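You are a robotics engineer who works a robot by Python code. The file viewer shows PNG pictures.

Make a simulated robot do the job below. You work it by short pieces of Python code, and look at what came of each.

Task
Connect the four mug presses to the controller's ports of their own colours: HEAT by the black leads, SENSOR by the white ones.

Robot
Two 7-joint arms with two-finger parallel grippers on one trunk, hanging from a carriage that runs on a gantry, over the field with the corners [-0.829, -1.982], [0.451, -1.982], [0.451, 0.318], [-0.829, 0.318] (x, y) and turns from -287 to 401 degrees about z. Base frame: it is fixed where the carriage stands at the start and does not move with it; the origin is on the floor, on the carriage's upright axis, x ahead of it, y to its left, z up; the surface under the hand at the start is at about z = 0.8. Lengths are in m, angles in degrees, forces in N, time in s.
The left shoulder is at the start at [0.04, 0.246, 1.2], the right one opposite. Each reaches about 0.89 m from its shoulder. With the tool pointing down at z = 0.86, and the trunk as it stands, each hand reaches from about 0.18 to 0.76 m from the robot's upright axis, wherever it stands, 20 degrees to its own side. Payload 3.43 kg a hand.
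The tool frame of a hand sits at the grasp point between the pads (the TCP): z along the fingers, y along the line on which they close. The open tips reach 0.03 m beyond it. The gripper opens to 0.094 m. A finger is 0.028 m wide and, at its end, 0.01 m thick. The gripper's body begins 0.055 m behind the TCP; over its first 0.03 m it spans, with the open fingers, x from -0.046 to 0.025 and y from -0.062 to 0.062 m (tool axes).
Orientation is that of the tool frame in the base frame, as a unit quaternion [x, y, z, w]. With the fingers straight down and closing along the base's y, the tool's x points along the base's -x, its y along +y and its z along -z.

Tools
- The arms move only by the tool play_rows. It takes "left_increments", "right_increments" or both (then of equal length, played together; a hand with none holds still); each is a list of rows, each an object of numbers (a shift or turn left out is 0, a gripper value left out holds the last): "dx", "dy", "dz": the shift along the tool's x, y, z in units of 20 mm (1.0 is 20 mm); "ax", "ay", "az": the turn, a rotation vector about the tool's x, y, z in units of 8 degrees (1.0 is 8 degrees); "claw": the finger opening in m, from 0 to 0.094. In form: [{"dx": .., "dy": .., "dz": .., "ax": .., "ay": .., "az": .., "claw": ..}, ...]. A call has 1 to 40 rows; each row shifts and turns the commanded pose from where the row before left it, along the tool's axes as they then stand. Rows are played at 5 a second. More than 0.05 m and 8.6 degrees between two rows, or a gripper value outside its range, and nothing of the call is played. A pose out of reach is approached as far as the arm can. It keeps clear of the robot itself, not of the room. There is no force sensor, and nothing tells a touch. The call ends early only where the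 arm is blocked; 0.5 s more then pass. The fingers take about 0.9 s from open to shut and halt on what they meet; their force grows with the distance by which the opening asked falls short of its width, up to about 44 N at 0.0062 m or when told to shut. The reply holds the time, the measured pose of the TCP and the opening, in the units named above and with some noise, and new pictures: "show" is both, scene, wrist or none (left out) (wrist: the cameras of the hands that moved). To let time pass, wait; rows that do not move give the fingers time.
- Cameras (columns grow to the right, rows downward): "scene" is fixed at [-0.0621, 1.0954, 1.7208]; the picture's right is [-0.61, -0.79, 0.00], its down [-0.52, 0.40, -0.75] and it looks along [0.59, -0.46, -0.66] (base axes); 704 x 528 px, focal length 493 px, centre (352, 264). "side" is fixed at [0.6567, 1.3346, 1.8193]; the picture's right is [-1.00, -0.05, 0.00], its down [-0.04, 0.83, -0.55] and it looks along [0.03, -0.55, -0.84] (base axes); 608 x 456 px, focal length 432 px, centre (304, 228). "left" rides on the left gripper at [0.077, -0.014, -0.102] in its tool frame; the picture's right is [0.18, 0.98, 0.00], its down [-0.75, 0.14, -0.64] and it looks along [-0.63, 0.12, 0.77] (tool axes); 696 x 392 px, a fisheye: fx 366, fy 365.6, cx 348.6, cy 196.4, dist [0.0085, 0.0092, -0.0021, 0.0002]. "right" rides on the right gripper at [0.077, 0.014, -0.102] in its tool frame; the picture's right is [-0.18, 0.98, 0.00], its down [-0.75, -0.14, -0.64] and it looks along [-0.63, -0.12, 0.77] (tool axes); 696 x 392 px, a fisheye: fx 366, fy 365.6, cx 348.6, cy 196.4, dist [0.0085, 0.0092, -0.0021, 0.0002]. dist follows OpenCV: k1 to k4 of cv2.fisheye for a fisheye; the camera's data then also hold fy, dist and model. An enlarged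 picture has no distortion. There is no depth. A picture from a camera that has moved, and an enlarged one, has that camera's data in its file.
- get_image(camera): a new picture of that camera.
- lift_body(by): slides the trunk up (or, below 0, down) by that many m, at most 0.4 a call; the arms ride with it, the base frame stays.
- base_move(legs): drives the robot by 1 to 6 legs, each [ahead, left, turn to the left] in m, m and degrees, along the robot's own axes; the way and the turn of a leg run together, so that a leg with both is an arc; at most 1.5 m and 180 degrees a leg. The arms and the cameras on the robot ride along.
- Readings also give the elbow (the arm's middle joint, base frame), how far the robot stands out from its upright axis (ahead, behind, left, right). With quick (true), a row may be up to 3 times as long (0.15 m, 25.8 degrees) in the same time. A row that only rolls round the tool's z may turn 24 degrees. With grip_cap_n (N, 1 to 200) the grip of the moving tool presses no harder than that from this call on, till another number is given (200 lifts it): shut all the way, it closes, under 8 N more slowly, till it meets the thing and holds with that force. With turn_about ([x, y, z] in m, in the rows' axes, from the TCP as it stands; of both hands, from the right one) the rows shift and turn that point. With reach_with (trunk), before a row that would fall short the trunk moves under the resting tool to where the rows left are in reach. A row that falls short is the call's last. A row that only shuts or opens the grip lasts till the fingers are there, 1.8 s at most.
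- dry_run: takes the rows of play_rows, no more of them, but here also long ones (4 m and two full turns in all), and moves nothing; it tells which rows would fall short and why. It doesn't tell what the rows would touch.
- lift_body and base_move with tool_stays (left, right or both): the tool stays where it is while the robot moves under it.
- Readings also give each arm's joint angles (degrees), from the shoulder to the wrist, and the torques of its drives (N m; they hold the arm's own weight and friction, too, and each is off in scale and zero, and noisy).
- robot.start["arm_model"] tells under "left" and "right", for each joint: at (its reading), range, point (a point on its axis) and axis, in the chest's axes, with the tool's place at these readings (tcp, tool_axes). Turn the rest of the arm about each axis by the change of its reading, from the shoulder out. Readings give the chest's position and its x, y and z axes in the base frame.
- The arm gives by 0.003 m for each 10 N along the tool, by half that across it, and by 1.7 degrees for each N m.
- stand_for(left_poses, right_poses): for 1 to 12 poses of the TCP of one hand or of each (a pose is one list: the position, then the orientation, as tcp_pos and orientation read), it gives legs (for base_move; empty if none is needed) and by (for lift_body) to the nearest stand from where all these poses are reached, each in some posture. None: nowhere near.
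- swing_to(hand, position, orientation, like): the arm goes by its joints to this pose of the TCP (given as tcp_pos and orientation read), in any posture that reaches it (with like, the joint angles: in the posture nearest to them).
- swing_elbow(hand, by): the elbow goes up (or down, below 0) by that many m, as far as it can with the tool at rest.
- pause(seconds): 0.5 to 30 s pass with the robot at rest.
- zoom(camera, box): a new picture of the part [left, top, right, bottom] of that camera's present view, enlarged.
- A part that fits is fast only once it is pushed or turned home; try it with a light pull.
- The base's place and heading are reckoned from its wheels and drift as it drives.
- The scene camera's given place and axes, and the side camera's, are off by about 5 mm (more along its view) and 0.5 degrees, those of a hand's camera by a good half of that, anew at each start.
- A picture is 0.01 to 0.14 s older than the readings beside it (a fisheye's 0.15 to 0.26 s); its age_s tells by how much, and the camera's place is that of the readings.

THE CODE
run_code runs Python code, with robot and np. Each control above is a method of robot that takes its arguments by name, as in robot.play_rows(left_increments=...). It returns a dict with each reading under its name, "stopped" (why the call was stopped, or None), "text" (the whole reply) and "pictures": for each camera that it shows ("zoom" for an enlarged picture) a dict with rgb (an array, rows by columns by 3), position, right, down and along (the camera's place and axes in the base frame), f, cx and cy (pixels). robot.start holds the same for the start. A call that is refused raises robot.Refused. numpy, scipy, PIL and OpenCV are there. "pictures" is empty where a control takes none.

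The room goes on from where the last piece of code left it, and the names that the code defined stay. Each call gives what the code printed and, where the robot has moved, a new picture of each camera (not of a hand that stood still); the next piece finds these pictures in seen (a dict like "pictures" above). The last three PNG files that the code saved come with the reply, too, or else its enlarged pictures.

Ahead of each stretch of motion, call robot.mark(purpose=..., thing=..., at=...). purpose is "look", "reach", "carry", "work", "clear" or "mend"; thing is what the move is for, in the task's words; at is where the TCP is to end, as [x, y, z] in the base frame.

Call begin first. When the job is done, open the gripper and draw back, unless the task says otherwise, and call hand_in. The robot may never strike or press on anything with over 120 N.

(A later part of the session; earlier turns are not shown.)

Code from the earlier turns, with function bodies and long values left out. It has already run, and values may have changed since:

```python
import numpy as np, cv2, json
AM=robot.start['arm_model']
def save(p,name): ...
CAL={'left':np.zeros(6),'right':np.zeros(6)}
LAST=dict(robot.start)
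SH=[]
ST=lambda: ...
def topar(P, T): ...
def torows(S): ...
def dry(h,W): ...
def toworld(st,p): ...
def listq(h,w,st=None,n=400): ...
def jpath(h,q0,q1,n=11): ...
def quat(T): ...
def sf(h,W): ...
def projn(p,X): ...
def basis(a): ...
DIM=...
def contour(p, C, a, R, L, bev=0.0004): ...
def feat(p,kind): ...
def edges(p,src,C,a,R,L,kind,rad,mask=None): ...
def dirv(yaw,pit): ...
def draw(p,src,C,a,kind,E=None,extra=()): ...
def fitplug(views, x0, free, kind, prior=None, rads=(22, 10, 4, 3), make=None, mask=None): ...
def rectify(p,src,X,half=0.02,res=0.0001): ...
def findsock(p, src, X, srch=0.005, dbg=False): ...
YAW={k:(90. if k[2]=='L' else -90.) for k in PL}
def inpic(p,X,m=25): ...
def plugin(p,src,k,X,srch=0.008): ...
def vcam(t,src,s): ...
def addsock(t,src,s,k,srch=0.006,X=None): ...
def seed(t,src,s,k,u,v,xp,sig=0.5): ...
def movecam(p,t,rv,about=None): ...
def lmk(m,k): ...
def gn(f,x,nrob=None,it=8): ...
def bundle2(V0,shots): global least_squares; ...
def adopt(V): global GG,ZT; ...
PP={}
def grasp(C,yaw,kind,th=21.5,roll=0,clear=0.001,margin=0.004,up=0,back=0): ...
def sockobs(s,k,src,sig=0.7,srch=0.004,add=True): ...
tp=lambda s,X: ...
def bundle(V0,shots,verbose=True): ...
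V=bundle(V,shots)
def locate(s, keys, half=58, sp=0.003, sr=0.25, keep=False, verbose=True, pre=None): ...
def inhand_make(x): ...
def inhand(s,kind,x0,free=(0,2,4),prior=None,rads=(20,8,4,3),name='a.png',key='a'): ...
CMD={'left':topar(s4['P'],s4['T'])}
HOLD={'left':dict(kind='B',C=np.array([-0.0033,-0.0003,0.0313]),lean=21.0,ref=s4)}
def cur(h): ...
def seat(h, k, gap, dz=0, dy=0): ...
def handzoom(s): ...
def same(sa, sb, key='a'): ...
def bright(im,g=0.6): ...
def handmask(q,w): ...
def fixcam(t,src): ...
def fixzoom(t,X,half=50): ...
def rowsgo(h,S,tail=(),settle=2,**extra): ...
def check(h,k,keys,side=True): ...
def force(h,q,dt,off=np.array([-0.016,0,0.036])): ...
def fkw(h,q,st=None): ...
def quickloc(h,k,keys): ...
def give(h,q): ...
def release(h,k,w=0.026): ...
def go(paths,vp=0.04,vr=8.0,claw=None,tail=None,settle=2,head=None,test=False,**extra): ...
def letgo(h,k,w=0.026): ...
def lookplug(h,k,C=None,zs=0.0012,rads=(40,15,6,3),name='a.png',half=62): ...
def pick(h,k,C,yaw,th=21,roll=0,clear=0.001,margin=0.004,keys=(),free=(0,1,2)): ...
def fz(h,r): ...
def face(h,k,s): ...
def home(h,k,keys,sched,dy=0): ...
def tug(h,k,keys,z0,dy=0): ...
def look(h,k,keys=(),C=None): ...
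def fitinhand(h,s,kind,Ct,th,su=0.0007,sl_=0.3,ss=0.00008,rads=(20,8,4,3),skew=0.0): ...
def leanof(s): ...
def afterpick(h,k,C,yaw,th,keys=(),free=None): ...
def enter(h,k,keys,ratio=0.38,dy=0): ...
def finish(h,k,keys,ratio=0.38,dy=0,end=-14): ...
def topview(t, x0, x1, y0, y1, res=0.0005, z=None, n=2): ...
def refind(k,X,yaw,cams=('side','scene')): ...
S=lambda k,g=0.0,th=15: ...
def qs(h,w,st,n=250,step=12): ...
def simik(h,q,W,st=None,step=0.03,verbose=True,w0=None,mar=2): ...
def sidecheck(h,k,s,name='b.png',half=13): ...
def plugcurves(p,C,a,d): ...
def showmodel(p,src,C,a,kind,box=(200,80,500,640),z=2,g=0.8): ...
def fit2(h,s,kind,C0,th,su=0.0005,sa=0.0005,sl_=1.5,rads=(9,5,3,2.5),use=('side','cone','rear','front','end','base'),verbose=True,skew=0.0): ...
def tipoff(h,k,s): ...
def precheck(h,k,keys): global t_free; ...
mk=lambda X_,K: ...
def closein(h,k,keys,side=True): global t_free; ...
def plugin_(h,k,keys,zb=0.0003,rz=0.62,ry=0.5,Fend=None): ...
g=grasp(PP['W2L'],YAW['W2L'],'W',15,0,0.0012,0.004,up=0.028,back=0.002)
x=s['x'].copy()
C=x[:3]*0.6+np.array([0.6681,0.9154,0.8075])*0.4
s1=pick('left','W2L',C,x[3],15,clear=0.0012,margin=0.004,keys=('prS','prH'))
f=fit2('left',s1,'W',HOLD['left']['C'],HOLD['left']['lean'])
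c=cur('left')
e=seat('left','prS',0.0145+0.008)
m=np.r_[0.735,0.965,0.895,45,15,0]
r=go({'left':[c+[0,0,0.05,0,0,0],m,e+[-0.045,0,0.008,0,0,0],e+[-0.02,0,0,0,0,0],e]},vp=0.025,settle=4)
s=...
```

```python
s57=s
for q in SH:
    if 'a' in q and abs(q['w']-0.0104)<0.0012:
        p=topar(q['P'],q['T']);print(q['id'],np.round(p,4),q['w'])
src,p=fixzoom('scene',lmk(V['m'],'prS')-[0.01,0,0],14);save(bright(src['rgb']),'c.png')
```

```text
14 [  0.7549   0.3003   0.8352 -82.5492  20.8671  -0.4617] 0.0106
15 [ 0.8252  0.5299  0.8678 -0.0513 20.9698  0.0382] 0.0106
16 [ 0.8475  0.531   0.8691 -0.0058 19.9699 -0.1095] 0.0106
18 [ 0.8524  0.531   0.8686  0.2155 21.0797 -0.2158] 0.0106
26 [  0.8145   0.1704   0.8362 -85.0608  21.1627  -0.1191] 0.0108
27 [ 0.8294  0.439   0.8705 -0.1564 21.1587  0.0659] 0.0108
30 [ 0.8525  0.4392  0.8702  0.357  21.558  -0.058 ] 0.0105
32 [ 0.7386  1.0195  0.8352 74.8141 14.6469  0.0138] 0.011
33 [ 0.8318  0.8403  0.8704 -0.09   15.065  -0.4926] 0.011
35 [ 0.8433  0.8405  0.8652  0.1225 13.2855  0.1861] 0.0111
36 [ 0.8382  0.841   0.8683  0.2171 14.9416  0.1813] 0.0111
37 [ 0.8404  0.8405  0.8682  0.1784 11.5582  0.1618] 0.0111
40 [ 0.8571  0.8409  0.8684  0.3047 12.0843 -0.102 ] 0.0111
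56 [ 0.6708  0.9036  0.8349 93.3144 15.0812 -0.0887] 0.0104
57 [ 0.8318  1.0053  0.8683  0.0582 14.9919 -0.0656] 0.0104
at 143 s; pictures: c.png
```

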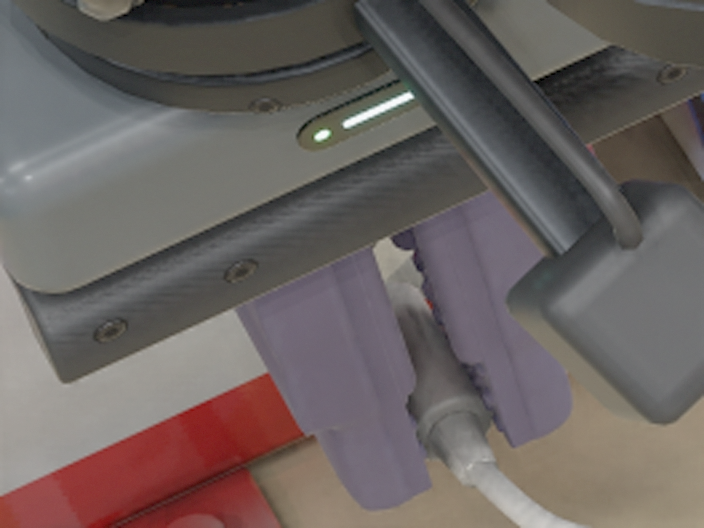

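```python
ims=[]
for i,k in((18,'cbS'),(30,'crS'),(40,'pbS')):
    q=SH[i];Ctrue=q['T'].T@(lmk(V['m'],k)-np.array([DIM['W']['L']/2,0,0])-q['P']);le=topar(q['P'],q['T'])[4]
    print(i,'true C',np.round(Ctrue*1e3,2),'lean',round(le,2))
    f=fit2('left',q,'W',Ctrue,le);f=fit2('left',q,'W',Ctrue,le,su=0.003,sa=0.003,sl_=5);ims.append(f['im'])
H=HOLD['left'];print(H['C'],H['lean'])
for i in(56,57):
    f=fit2('left',SH[i],'W',H['C'],H['lean'],su=0.003,sa=0.003,sl_=5)
ims.append(f['im']);save(np.hstack(ims),'a.png')
for i,j in((14,18),(26,30)):
    q=SH[j];k='cbS' if j==18 else 'crS';Ctrue=q['T'].T@(lmk(V['m'],k)-np.array([DIM['W']['L']/2,0,0])-q['P']);print(i,end=' ');fit2('left',SH[i],'W',Ctrue,topar(q['P'],q['T'])[4],su=0.003,sa=0.003,sl_=5)
```

```text
18 true C [-2.79 -0.32 30.57] lean 21.08
along,side,up,lean,skew [-0.2  -0.35  0.47 19.67 -0.17] sd [0.28 0.07 0.23 0.26 0.13] n [0, 6, 2, 14, 7, 6, 3, 12, 13] med 0.46 tip side -0.43 up 1.17
along,side,up,lean,skew [-0.61 -0.43  0.82 19.73 -0.24] sd [0.39 0.08 0.33 0.28 0.14] n [0, 6, 2, 14, 7, 6, 3, 10, 12] med 0.43 tip side -0.55 up 1.49
30 true C [-1.92 -0.44 32.15] lean 21.56
along,side,up,lean,skew [ 0.05 -0.29  0.66 21.16 -0.45] sd [0.27 0.06 0.23 0.25 0.13] n [0, 8, 3, 14, 8, 5, 3, 13, 12] med 0.32 tip side -0.51 up 0.86
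along,side,up,lean,skew [-0.23 -0.35  0.91 21.19 -0.49] sd [0.38 0.08 0.31 0.26 0.13] n [0, 8, 3, 14, 8, 5, 3, 13, 12] med 0.27 tip side -0.60 up 1.10
40 true C [-2.63 -0.26 28.56] lean 12.08
along,side,up,lean,skew [-0.02 -0.24  0.02 10.59  0.07] sd [0.23 0.06 0.26 0.32 0.14] n [0, 7, 3, 13, 8, 6, 4, 4, 13] med 0.34 tip side -0.20 up 0.77
along,side,up,lean,skew [-0.01 -0.26  0.03 10.27 -0.05] sd [0.31 0.08 0.34 0.33 0.14] n [0, 8, 3, 13, 8, 6, 4, 4, 13] med 0.28 tip side -0.28 up 0.94
[-0.0047 -0.0003  0.0284] 14.784629881334427
along,side,up,lean,skew [ 0.26 -0.41 -0.17 12.54  0.18] sd [0.38 0.09 0.38 0.34 0.14] n [0, 7, 1, 11, 8, 5, 2, 11, 11] med 0.27 tip side -0.33 up 0.95
along,side,up,lean,skew [ 0.85 -0.38 -0.53 11.73  0.05] sd [0.4  0.09 0.4  0.36 0.14] n [0, 6, 0, 10, 7, 6, 2, 12, 11] med 0.38 tip side -0.35 up 0.99
14 along,side,up,lean,skew [ 0.19 -0.33 -0.04 20.12 -0.33] sd [0.42 0.09 0.35 0.28 0.14] n [0, 8, 2, 13, 2, 5, 3, 13, 9] med 0.29 tip side -0.49 up 0.43
26 along,side,up,lean,skew [-0.25 -0.34  1.31 20.03  0.03] sd [0.38 0.08 0.32 0.27 0.13] n [0, 8, 3, 14, 7, 5, 3, 13, 12] med 0.25 tip side -0.33 up 2.07
at 143 s; pictures: a.png
```

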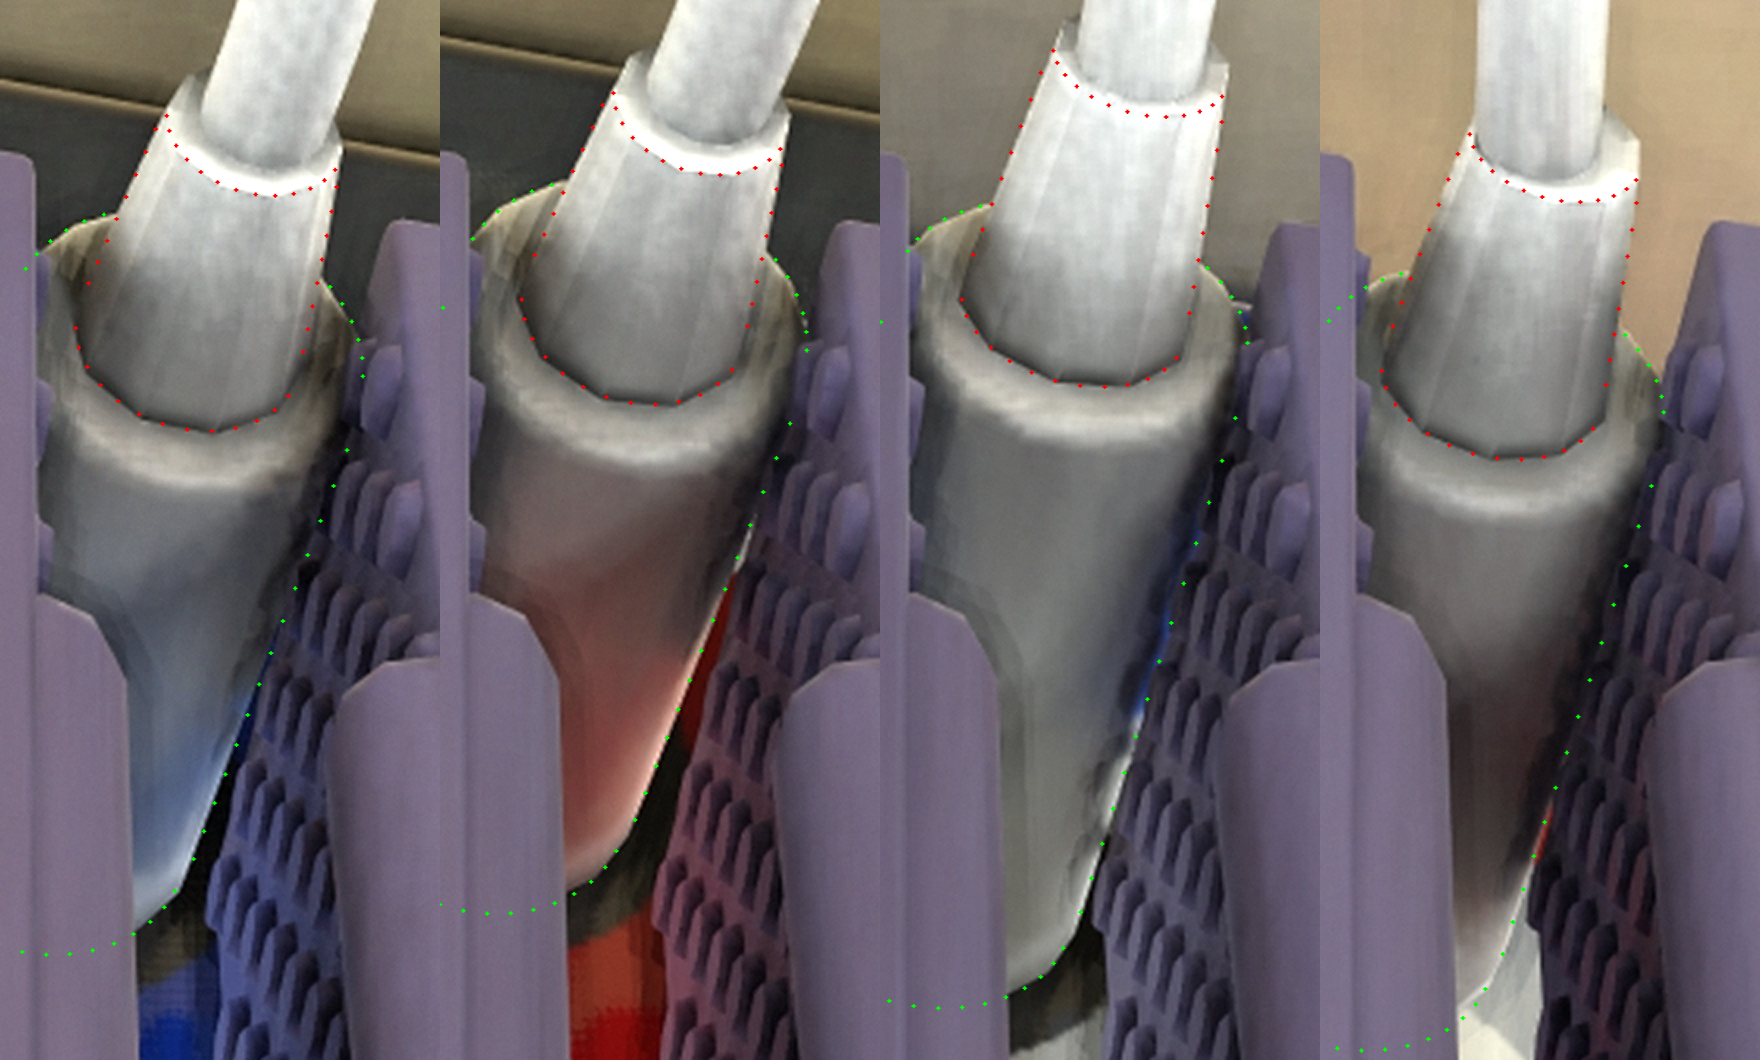

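```python
robot.mark(purpose='carry',thing='white lead plug to the red press SENSOR socket',at=[float(v) for v in seat('left','prS',0.017)[:3]])
HOLD['left']['C'][1]=-0.0002
s=closein('left','prS',('pbS','prH','pbH'))
```

```text
stopped None t 144.5 w 0.0104 q [11.9, 29.4, 90.4, 62.3, -29.0, -86.0, -41.5] tq [2.75, 17.95, -1.36, 9.06, -0.27, 0.13, 0.11]
shot 58 tool from cam [0.8364 1.0078 0.8662] reading-cam mm [ 1.13 -0.05  1.69] rot deg [-0.09  0.26 -0.18]
loc-cmd [-1.06 -0.14  0.05  0.1   0.18  0.01] tip [-3.48 -0.07  0.38]
side px per mm: x [-6.87 -0.29] y [-1.1   6.74] z [-1.24 -2.32] socket at [231.7 228.1] tip at [255.2 227.8]
at 145 s; pictures: scene, left, side, b.png
```

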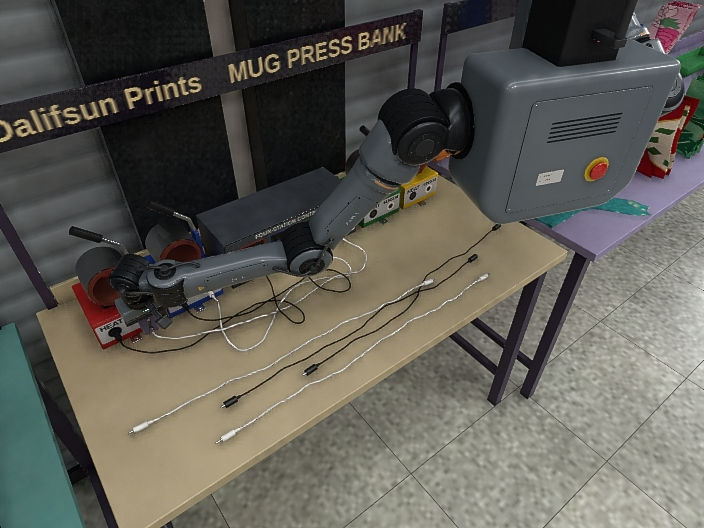

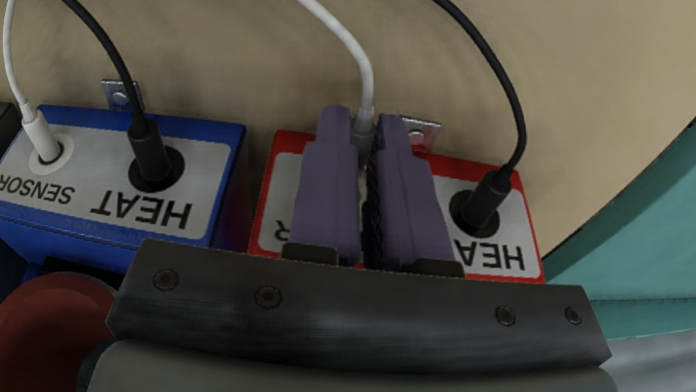

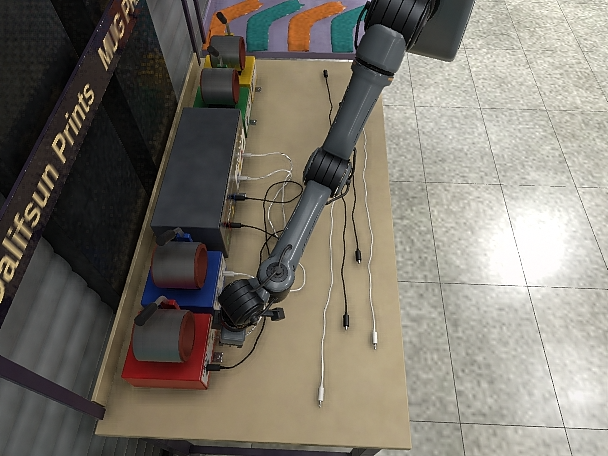

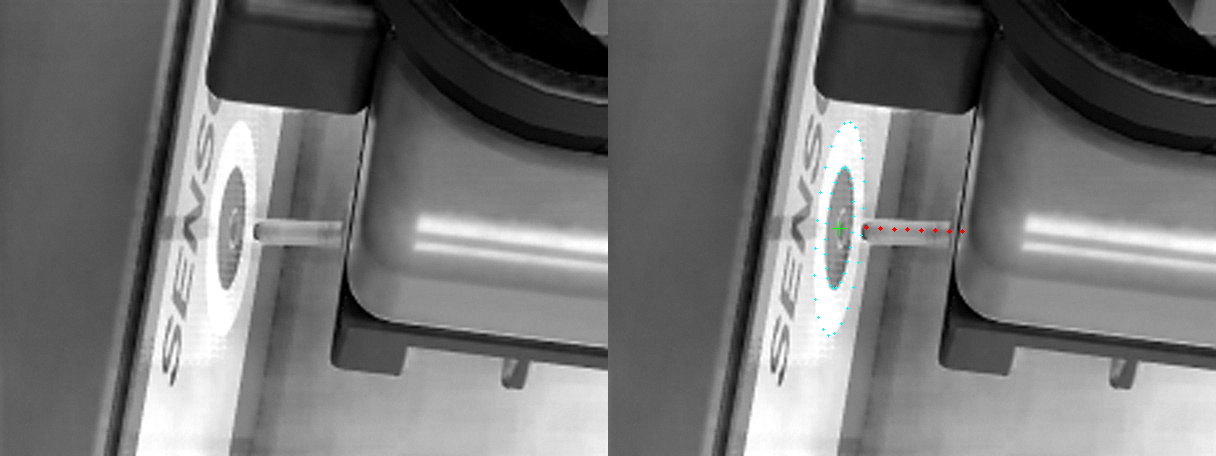

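```python
HOLD['left']['C'][1]=0.0
s=plugin_('left','prS',('pbS','prH','pbH'),zb=0.0006)
```

```text
stopped None t 145.4 w 0.0104 q [11.9, 29.9, 88.5, 61.4, -28.1, -85.5, -40.7] tq [4.02, 18.04, -1.92, 8.27, -0.49, 0.73, 0.1]
force [ 3.6  0.7 -1.5]
shot 59 tool from cam [0.8431 1.0077 0.8684] reading-cam mm [ 1.35  0.11 -0.21] rot deg [-0.06 -0.07  0.22]
face-socket [-12.24   0.1    0.7 ] actual-cmd [-3.52 -0.05  0.32  0.1  -0.49  0.26]
NOT IN
shot 60 tool from cam [0.8431 1.0077 0.8684] reading-cam mm [ 1.35  0.11 -0.21] rot deg [-0.06 -0.07  0.22]
located [ 0.8416  1.0051  0.8682  0.1677 14.2909  0.2618] shift mm [-1.42 -2.58 -0.19] deg [-0.09  0.01 -0.  ] sd [0.23 0.26 0.23] 
   n [('pbS', 115), ('prH', 89), ('pbH', 84)] res [-0.1  0.  -0.7  0.1 -0.  -0.3  0.1 -0.  -0.3]
actual-cmd mm [-3.51 -0.05  0.33  0.1  -0.49  0.26]
plug face - socket mm [-12.24   0.11   0.7 ]
at 145 s; pictures: scene, left, side, a.png
```

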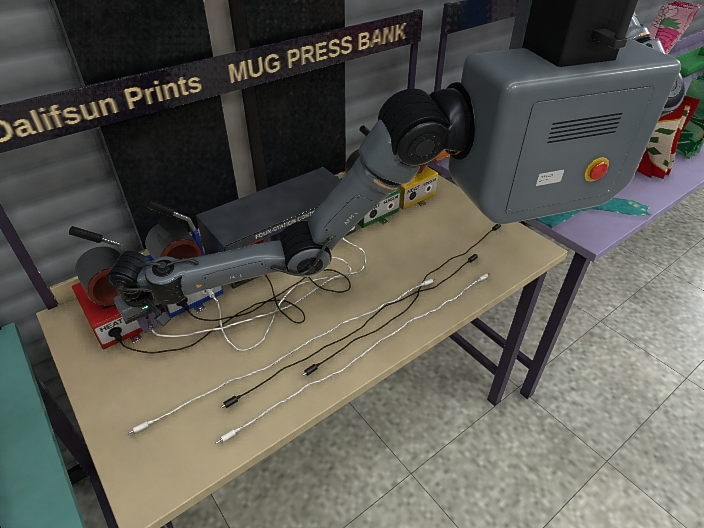

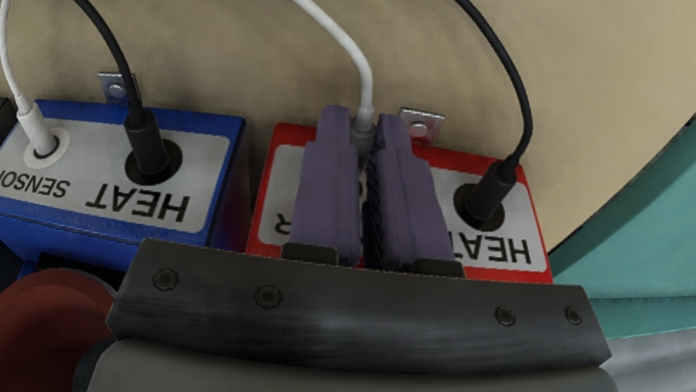

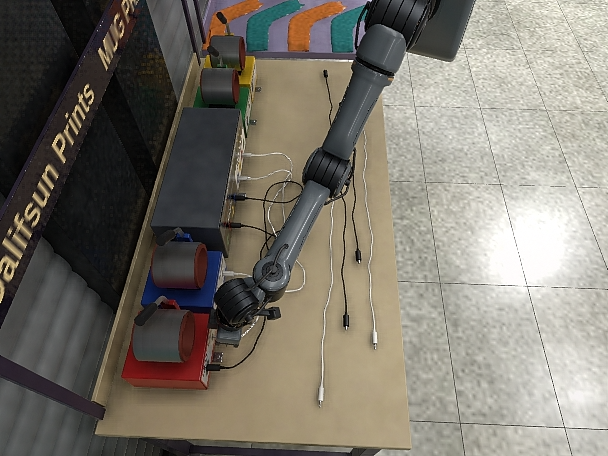

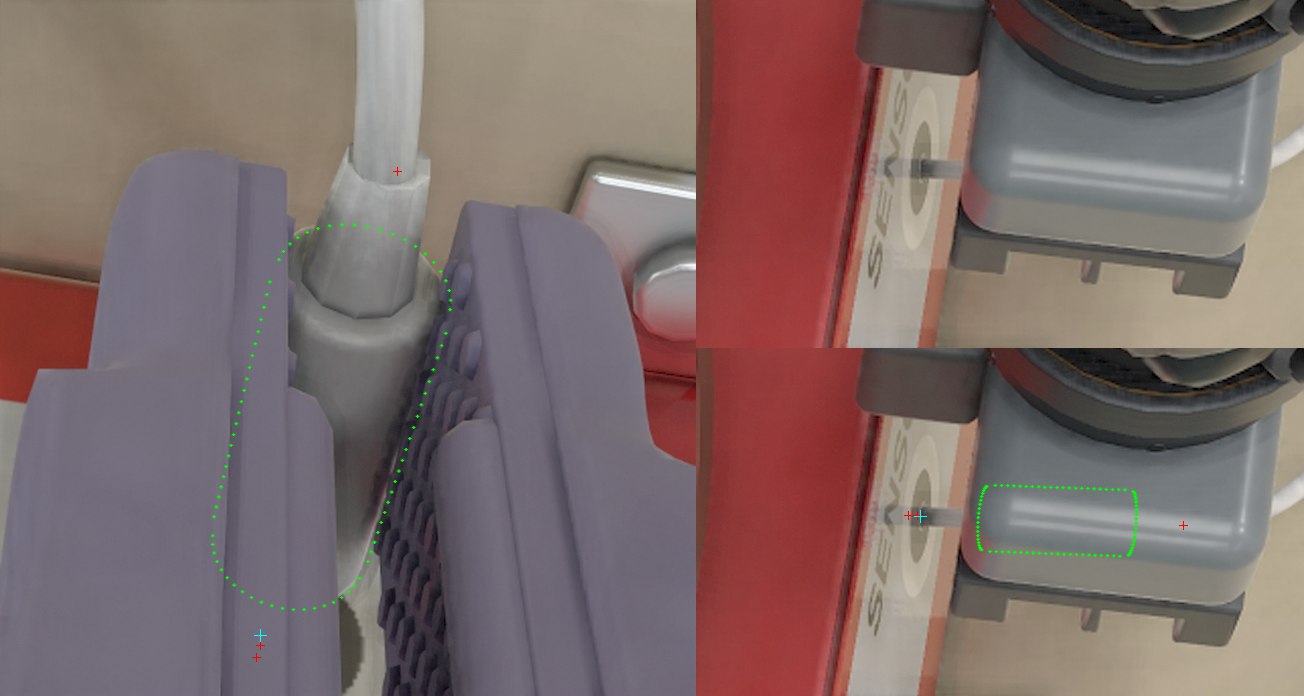

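```python
s=quickloc('left','prS',('pbS','prH','pbH'));src,p=sidecheck('left','prS',s,'b.png',9)
for i in (15,16,17,28,29,34,35,38,39,40):
    q=SH[i];print(i,np.round(topar(q['P'],q['T']),4),'reading',np.round(topar(q['Pr'],q['Tr']),4))
```

```text
shot 61 tool from cam [0.8431 1.0077 0.8684] reading-cam mm [ 1.35  0.11 -0.21] rot deg [-0.06 -0.07  0.22]
face-socket [-12.24   0.11   0.7 ] actual-cmd [-3.52 -0.05  0.33  0.1  -0.49  0.26]
side px per mm: x [-6.87 -0.29] y [-1.1   6.74] z [-1.24 -2.32] socket at [231.7 228.1] tip at [215.3 227.1]
15 [ 0.8252  0.5299  0.8678 -0.0513 20.9698  0.0382] reading [ 0.8248  0.5317  0.8666 -0.0918 20.9787  0.1336]
16 [ 0.8475  0.531   0.8691 -0.0058 19.9699 -0.1095] reading [ 0.8481  0.5324  0.8695 -0.0197 19.8102 -0.1129]
17 [ 0.8534  0.5312  0.8693 -0.2091 19.0136 -0.0751] reading [ 0.8531  0.5319  0.8686 -0.3581 18.8871 -0.0567]
28 [ 0.8475  0.4389  0.87    0.153  20.442   0.0681] reading [ 0.8475  0.44    0.8697  0.2459 20.3946  0.0722]
29 [ 0.8535  0.4392  0.8704 -0.1355 19.6333  0.0116] reading [ 0.8544  0.4393  0.8706  0.0194 19.452   0.1129]
34 [ 0.8433  0.8405  0.8652  0.1221 13.2855  0.1856] reading [ 0.8444  0.8432  0.8643  0.1271 13.2122  0.1007]
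35 [ 0.8433  0.8405  0.8652  0.1225 13.2855  0.1861] reading [ 0.8444  0.8432  0.8643  0.1271 13.2122  0.1007]
38 [ 0.8477  0.8411  0.8685  0.1717 11.5865 -0.1704] reading [ 0.8495  0.8427  0.8683  0.228  11.4782 -0.0229]
39 [ 0.858   0.841   0.8693  0.1776 10.3073 -0.0885] reading [ 0.8593  0.8427  0.8685 -0.0102 10.2125 -0.1141]
40 [ 0.8571  0.8409  0.8684  0.3047 12.0843 -0.102 ] reading [ 0.8577  0.8428  0.8683  0.3417 12.0479 -0.0361]
at 145 s; pictures: b.png
```

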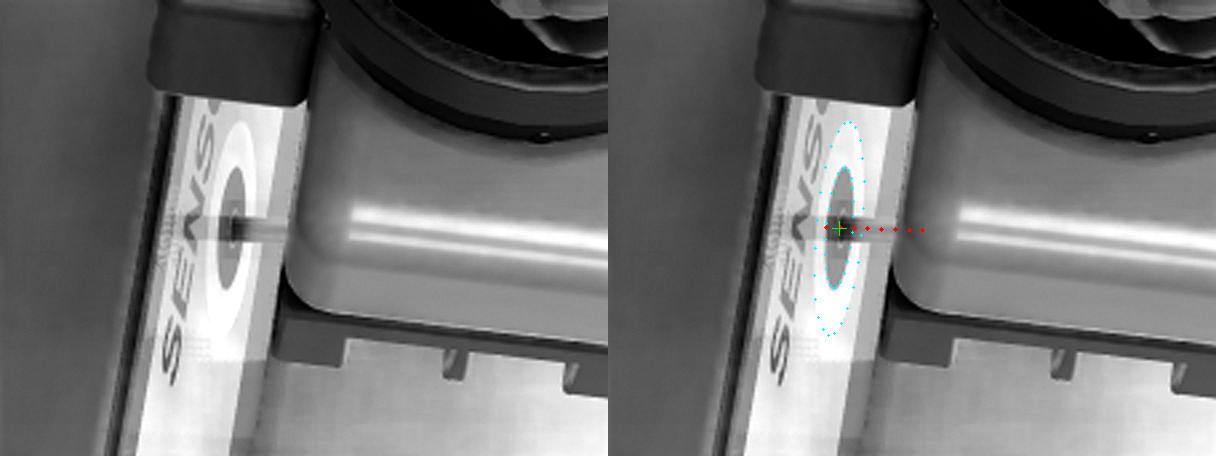

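```python
keys=('pbS','prH','pbH')
r=rowsgo('left',[seat('left','prS',0.0065,dz=0.0006),seat('left','prS',0.0045,dz=0.0008)],settle=2);fz('left',r);s=quickloc('left','prS',keys)
```

```text
stopped None t 146.3 w 0.0104 q [12.0, 30.4, 87.9, 60.6, -27.7, -85.2, -40.5] tq [4.5, 17.89, -2.14, 8.86, -0.47, 0.87, 0.15]
force [ 4.4  0.6 -1.2]
shot 62 tool from cam [0.8469 1.0069 0.8683] reading-cam mm [ 2.13  0.59 -0.25] rot deg [0.02 0.07 0.04]
face-socket [-7.16  0.2   0.77] actual-cmd [-2.45  0.01  0.18  0.17 -0.46  0.26]
at 146 s; pictures: scene, left, side, 601_zoom.png, 602_zoom.png, 603_zoom.png
```

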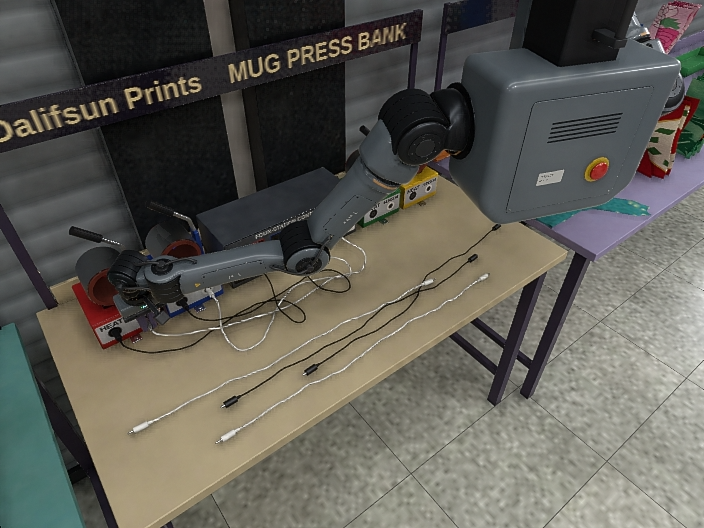

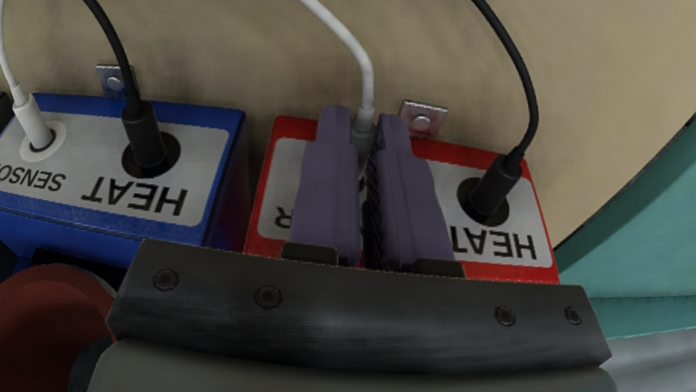

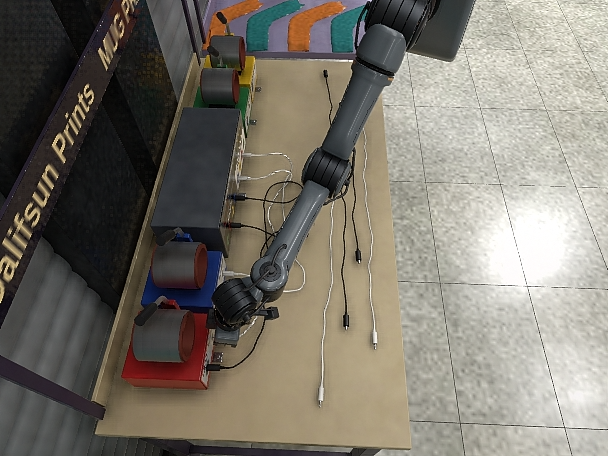

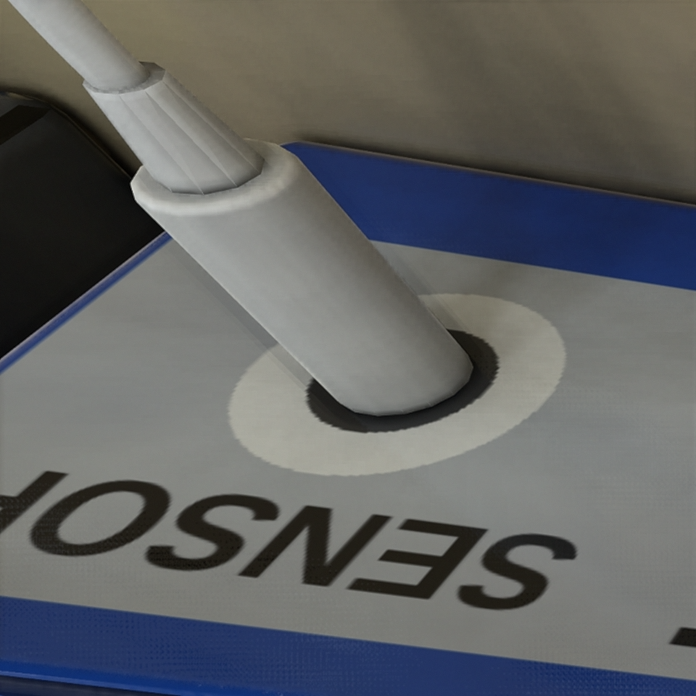

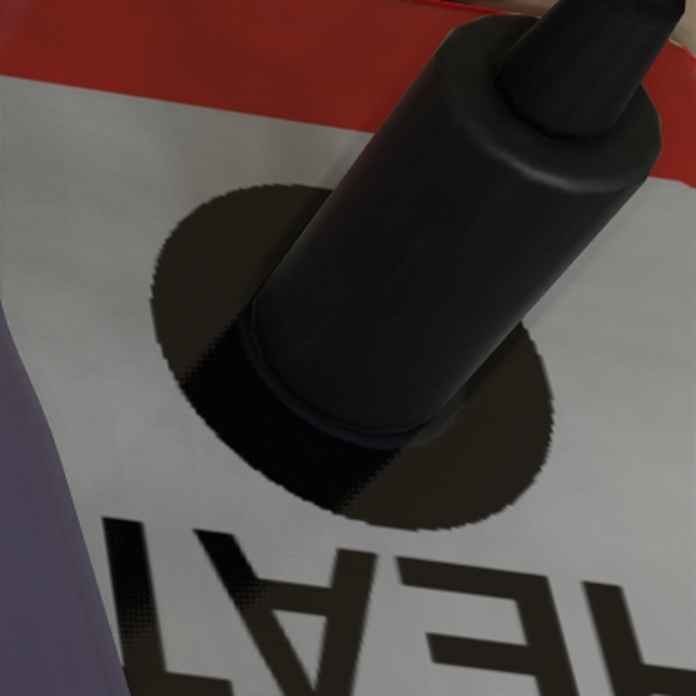

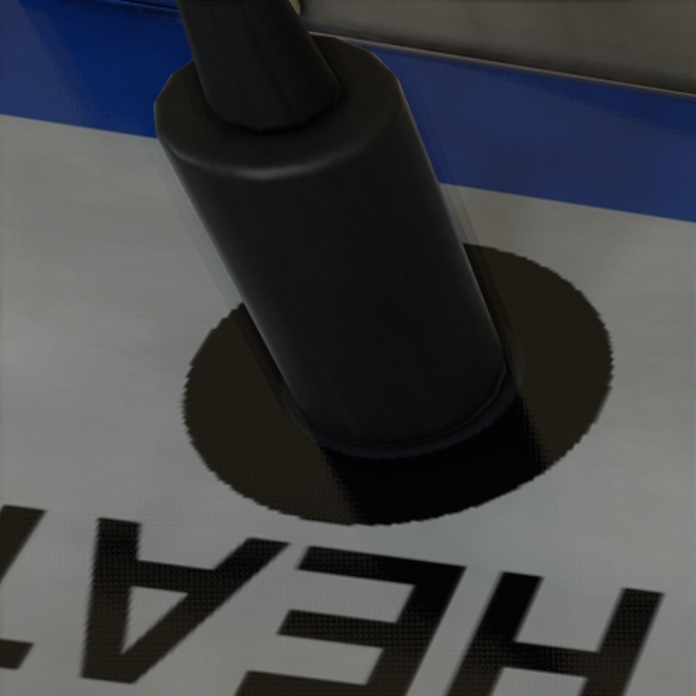

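```python
def finish2(h,k,keys,g1,z0=0.2,rz=0.62,ry=0.5,Fend=None):
    kind=HOLD[h]['kind'];gv=give(h,LAST[h+'_joint angles'])[0]*1e3;cx=0.5*(gv[0]+0.7);ratio=gv[2]/gv[0]*rz;dy=gv[1]/gv[0]*ry
    Fend=Fend or(19.5 if kind=='B' else 17.5);end=-Fend*cx;sch=[]
    for g_ in np.linspace(g1,end,7 if g1>5 else 6)[1:]:
        Fs=np.linspace(0,Fend,200);gap=np.interp(Fs,[0,3,7.5,12,12.6,99],[10,8,5.8,4,0,0]);F=np.interp(-g_,-(gap-Fs*cx),Fs);sch.append((g_,F*cx*ratio+z0))
    print('ratio %.2f dy %.2f'%(ratio,dy),np.round(sch,1).tolist())
    f=home(h,k,keys,sch,dy/ratio)
    if f[0]>-0.9:
        robot.mark(purpose='work',thing='light pull on the seated plug',at=[float(v) for v in seat(h,k,0)[:3]])
        r=rowsgo(h,[seat(h,k,g_*1e-3,dz=(-g_*ratio*0.9+z0)*1e-3,dy=-g_*dy*1e-3) for g_ in(end/2,0,5*cx)]);fz(h,r);return check(h,k,keys)
    print('NOT HOME');return check(h,k,keys)
def plugin_(h,k,keys,zb=0.0003,rz=0.62,ry=0.5,Fend=None):
    kind=HOLD[h]['kind'];robot.mark(purpose='work',thing='press the plug home in its port',at=[float(v) for v in seat(h,k,0)[:3]])
    g0=(seat(h,k,0)[0]-CMD[h][0])*1e3;pin=DIM[kind]['pin']*1e3;g1=5.5 if kind=='B' else 8.0
    gs=[g_ for g_ in(g0-2.5,pin+2.2) if g_>pin+1.5 and g_<g0-0.5];gs=sorted(set(gs),reverse=True)+[pin-1,g1]
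    r=rowsgo(h,[seat(h,k,g_*1e-3,dz=zb) for g_ in gs],settle=2);fz(h,r);s=quickloc(h,k,keys);f=face(h,k,s)
    if f[0]<-(g1+2.9 if kind=='B' else 12.0) or abs(f[1])>1.0 or abs(f[2])>1.4: print('NOT IN');return check(h,k,keys)
    return finish2(h,k,keys,g1,zb*1e3-0.1,rz,ry,Fend)
s=finish2('left','prS',keys,4.5,0.5)
```

```text
ratio 0.29 dy -0.03 [[1.7, 1.7], [-1.1, 2.1], [-3.8, 2.4], [-6.6, 2.5], [-9.4, 3.2]]
stopped None t 147.8 w 0.0104 q [12.2, 31.6, 85.5, 58.8, -26.5, -85.1, -39.6] tq [10.94, 19.56, -4.68, 9.39, -1.25, 3.09, 0.2]
force [17.6  0.7 -0.3]
shot 63 tool from cam [0.8548 1.0077 0.8688] reading-cam mm [-1.08  1.19 -0.36] rot deg [-0.    0.09  0.01]
face-socket [-0.9   0.24  1.02] actual-cmd [-9.55  0.41 -1.49  0.22 -1.6   0.15]
NOT HOME
shot 64 tool from cam [0.8548 1.0077 0.8688] reading-cam mm [-1.08  1.19 -0.36] rot deg [-0.    0.09  0.01]
located [ 0.8535  1.0052  0.869   0.2858 13.1886  0.1542] shift mm [-1.29 -2.47  0.26] deg [-0.05  0.    0.04] sd [0.21 0.24 0.2 ] 
   n [('pbS', 111), ('prH', 89), ('pbH', 85)] res [-0.1  0.1 -0.5  0.1  0.  -0.1  0.1 -0.3 -0.2]
actual-cmd mm [-9.55  0.41 -1.49  0.22 -1.6   0.15]
plug face - socket mm [-0.9   0.24  1.02]
at 148 s; pictures: scene, left, side, a.png
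```

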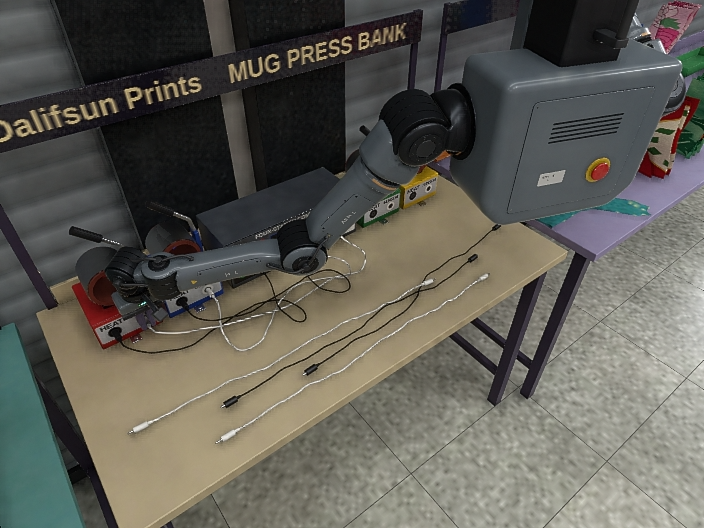

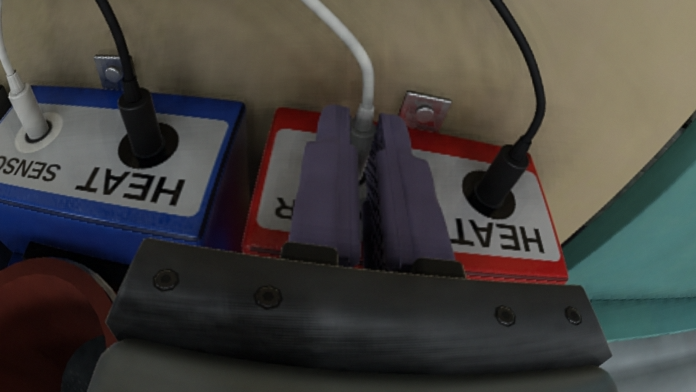

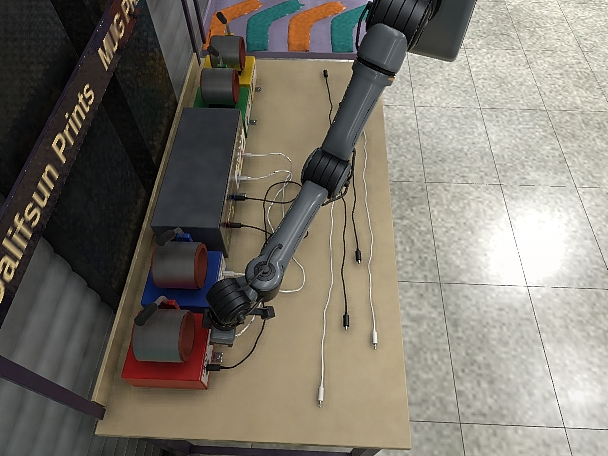

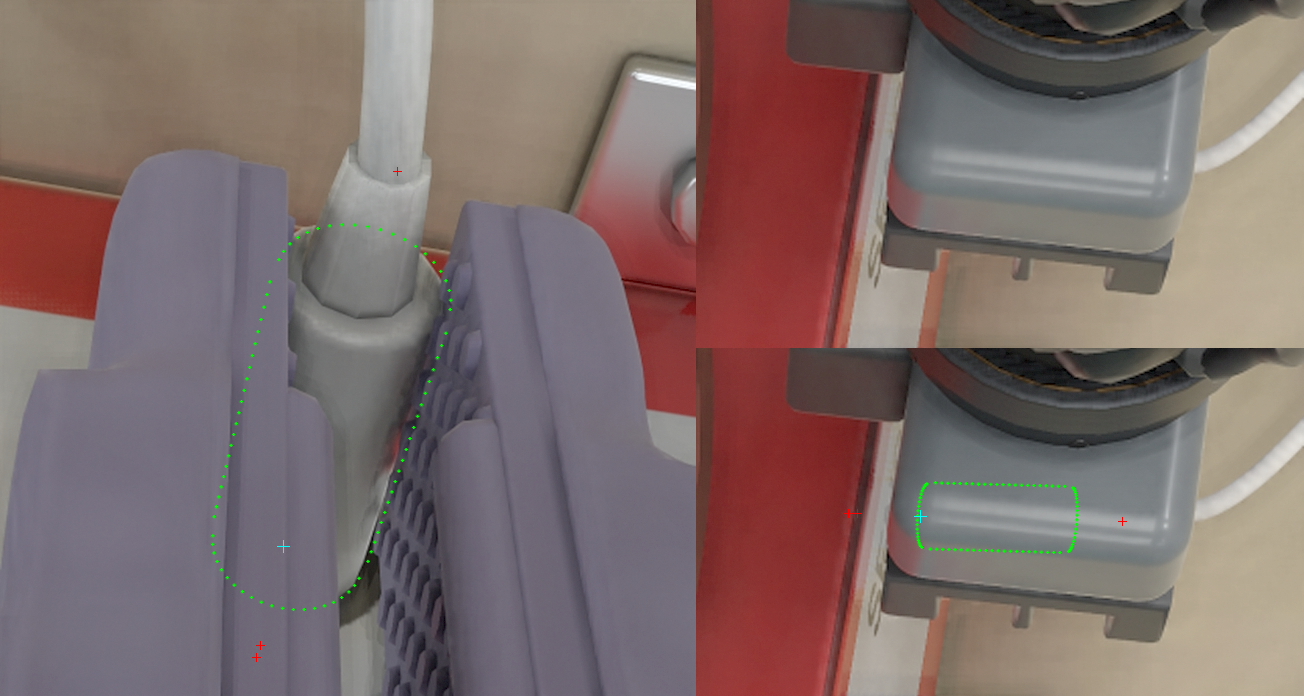

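```python
H=HOLD['left'];H['C']=H['C']+s['T'].T@np.array([0.0008,0,-0.0008])
robot.mark(purpose='work',thing='light pull on the seated plug',at=[float(v) for v in seat('left','prS',0)[:3]])
r=rowsgo('left',[seat('left','prS',g_*1e-3,dz=(-g_*0.29*0.9+0.0)*1e-3) for g_ in(-5,0,2.8)]);fz('left',r);s=check('left','prS',keys)
```

```text
stopped None t 148.9 w 0.0104 q [12.1, 30.4, 87.7, 60.3, -27.7, -84.5, -40.4] tq [1.7, 17.07, -0.34, 8.28, -0.21, -0.65, 0.09]
force [-3.3 -1.5  0. ]
shot 65 tool from cam [0.8525 1.0077 0.8674] reading-cam mm [ 0.15 -0.6   1.22] rot deg [ 0.07  0.18 -0.06]
located [ 0.8526  1.0051  0.8683  0.2235 14.8901  0.4107] shift mm [ 0.05 -2.61  0.93] deg [-0.07 -0.   -0.02] sd [0.21 0.24 0.2 ] 
   n [('pbS', 109), ('prH', 87), ('pbH', 83)] res [-0.1  0.1 -0.5  0.   0.  -0.2  0.2 -0.2 -0.1]
actual-cmd mm [ 2.57 -0.08  0.97  0.15  0.11  0.41]
plug face - socket mm [-0.18  0.18  0.29]
at 149 s; pictures: scene, right, side, a.png
```

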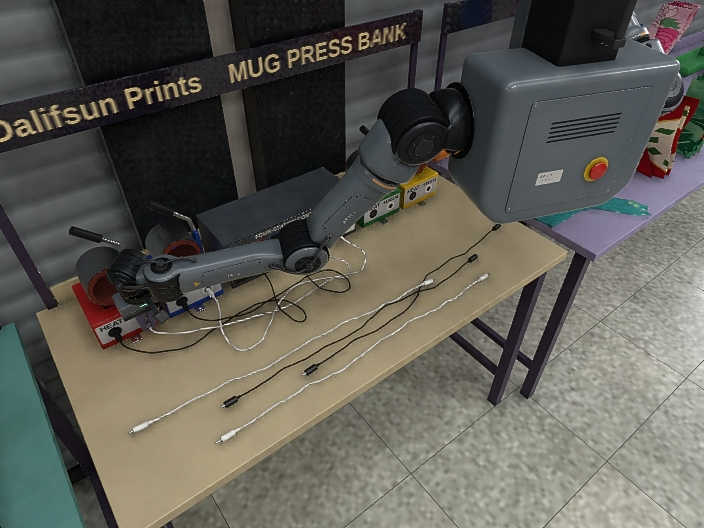

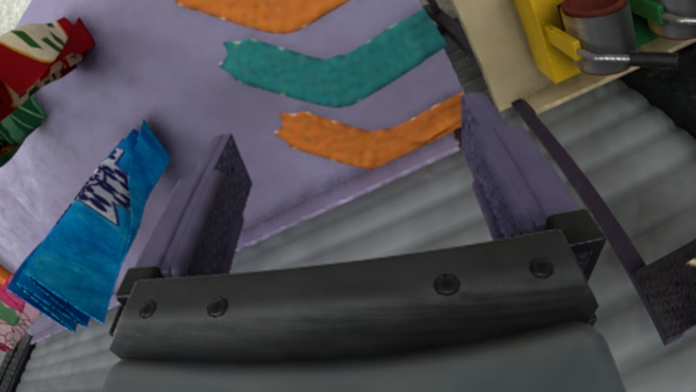

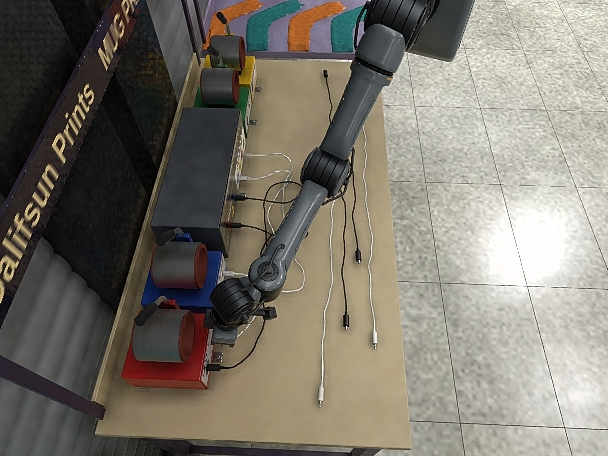

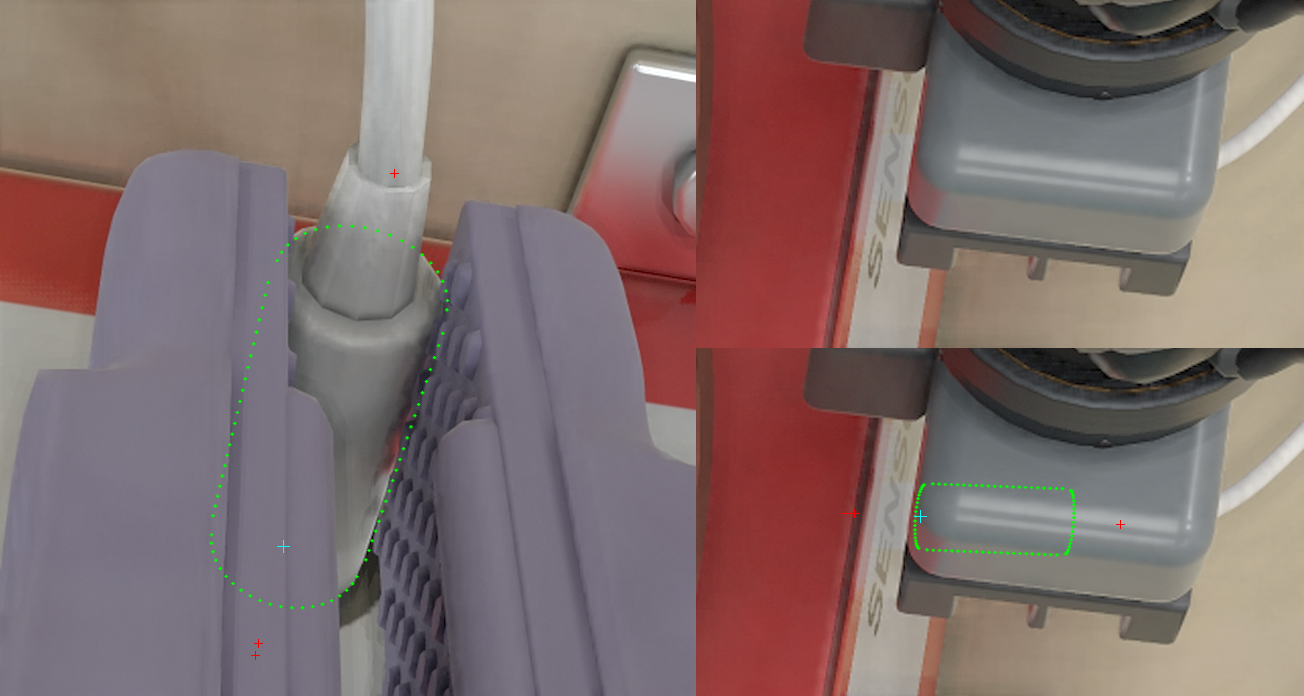

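```python
print(CAL);print(LAST['right_joint angles'],LAST['right_tcp_pos'],LAST['right_elbow'],LAST['chest position']);print({k:v for k,v in LAST.items() if 'stand' in k or 'out' in k})
print(AM['right']['range'])
save(topview('side',0.42,0.95,-0.1,1.25,0.001),'b.png');save(topview('scene',0.42,0.95,-0.1,1.25,0.001),'c.png')
```

```text
{'left': array([-0.0015, -0.0035,  0.0039,  0.0004, -0.0045,  0.0034]), 'right': array([ 0.0005, -0.0002, -0.0001, -0.0023,  0.0041, -0.0004])}
[134.1, -11.3, 121.4, 74.8, 84.1, 46.6, -143.7] [0.7659, -0.2261, 1.3202] [0.5894, 0.0187, 1.561] [0.3869, 0.3116, 1.339]
{'stands out': [0.595, 0.094, 0.863, 0.471], "left joints allow a turn about the tool's z of": [250.0, -360.0]}
[[-66.0, 170.0], [-23.0, 147.0], [-147.0, 147.0], [2.0, 144.0], [-84.0, 84.0], [-115.0, 115.0], [-172.0, 172.0]]
at 149 s; pictures: b.png, c.png
```

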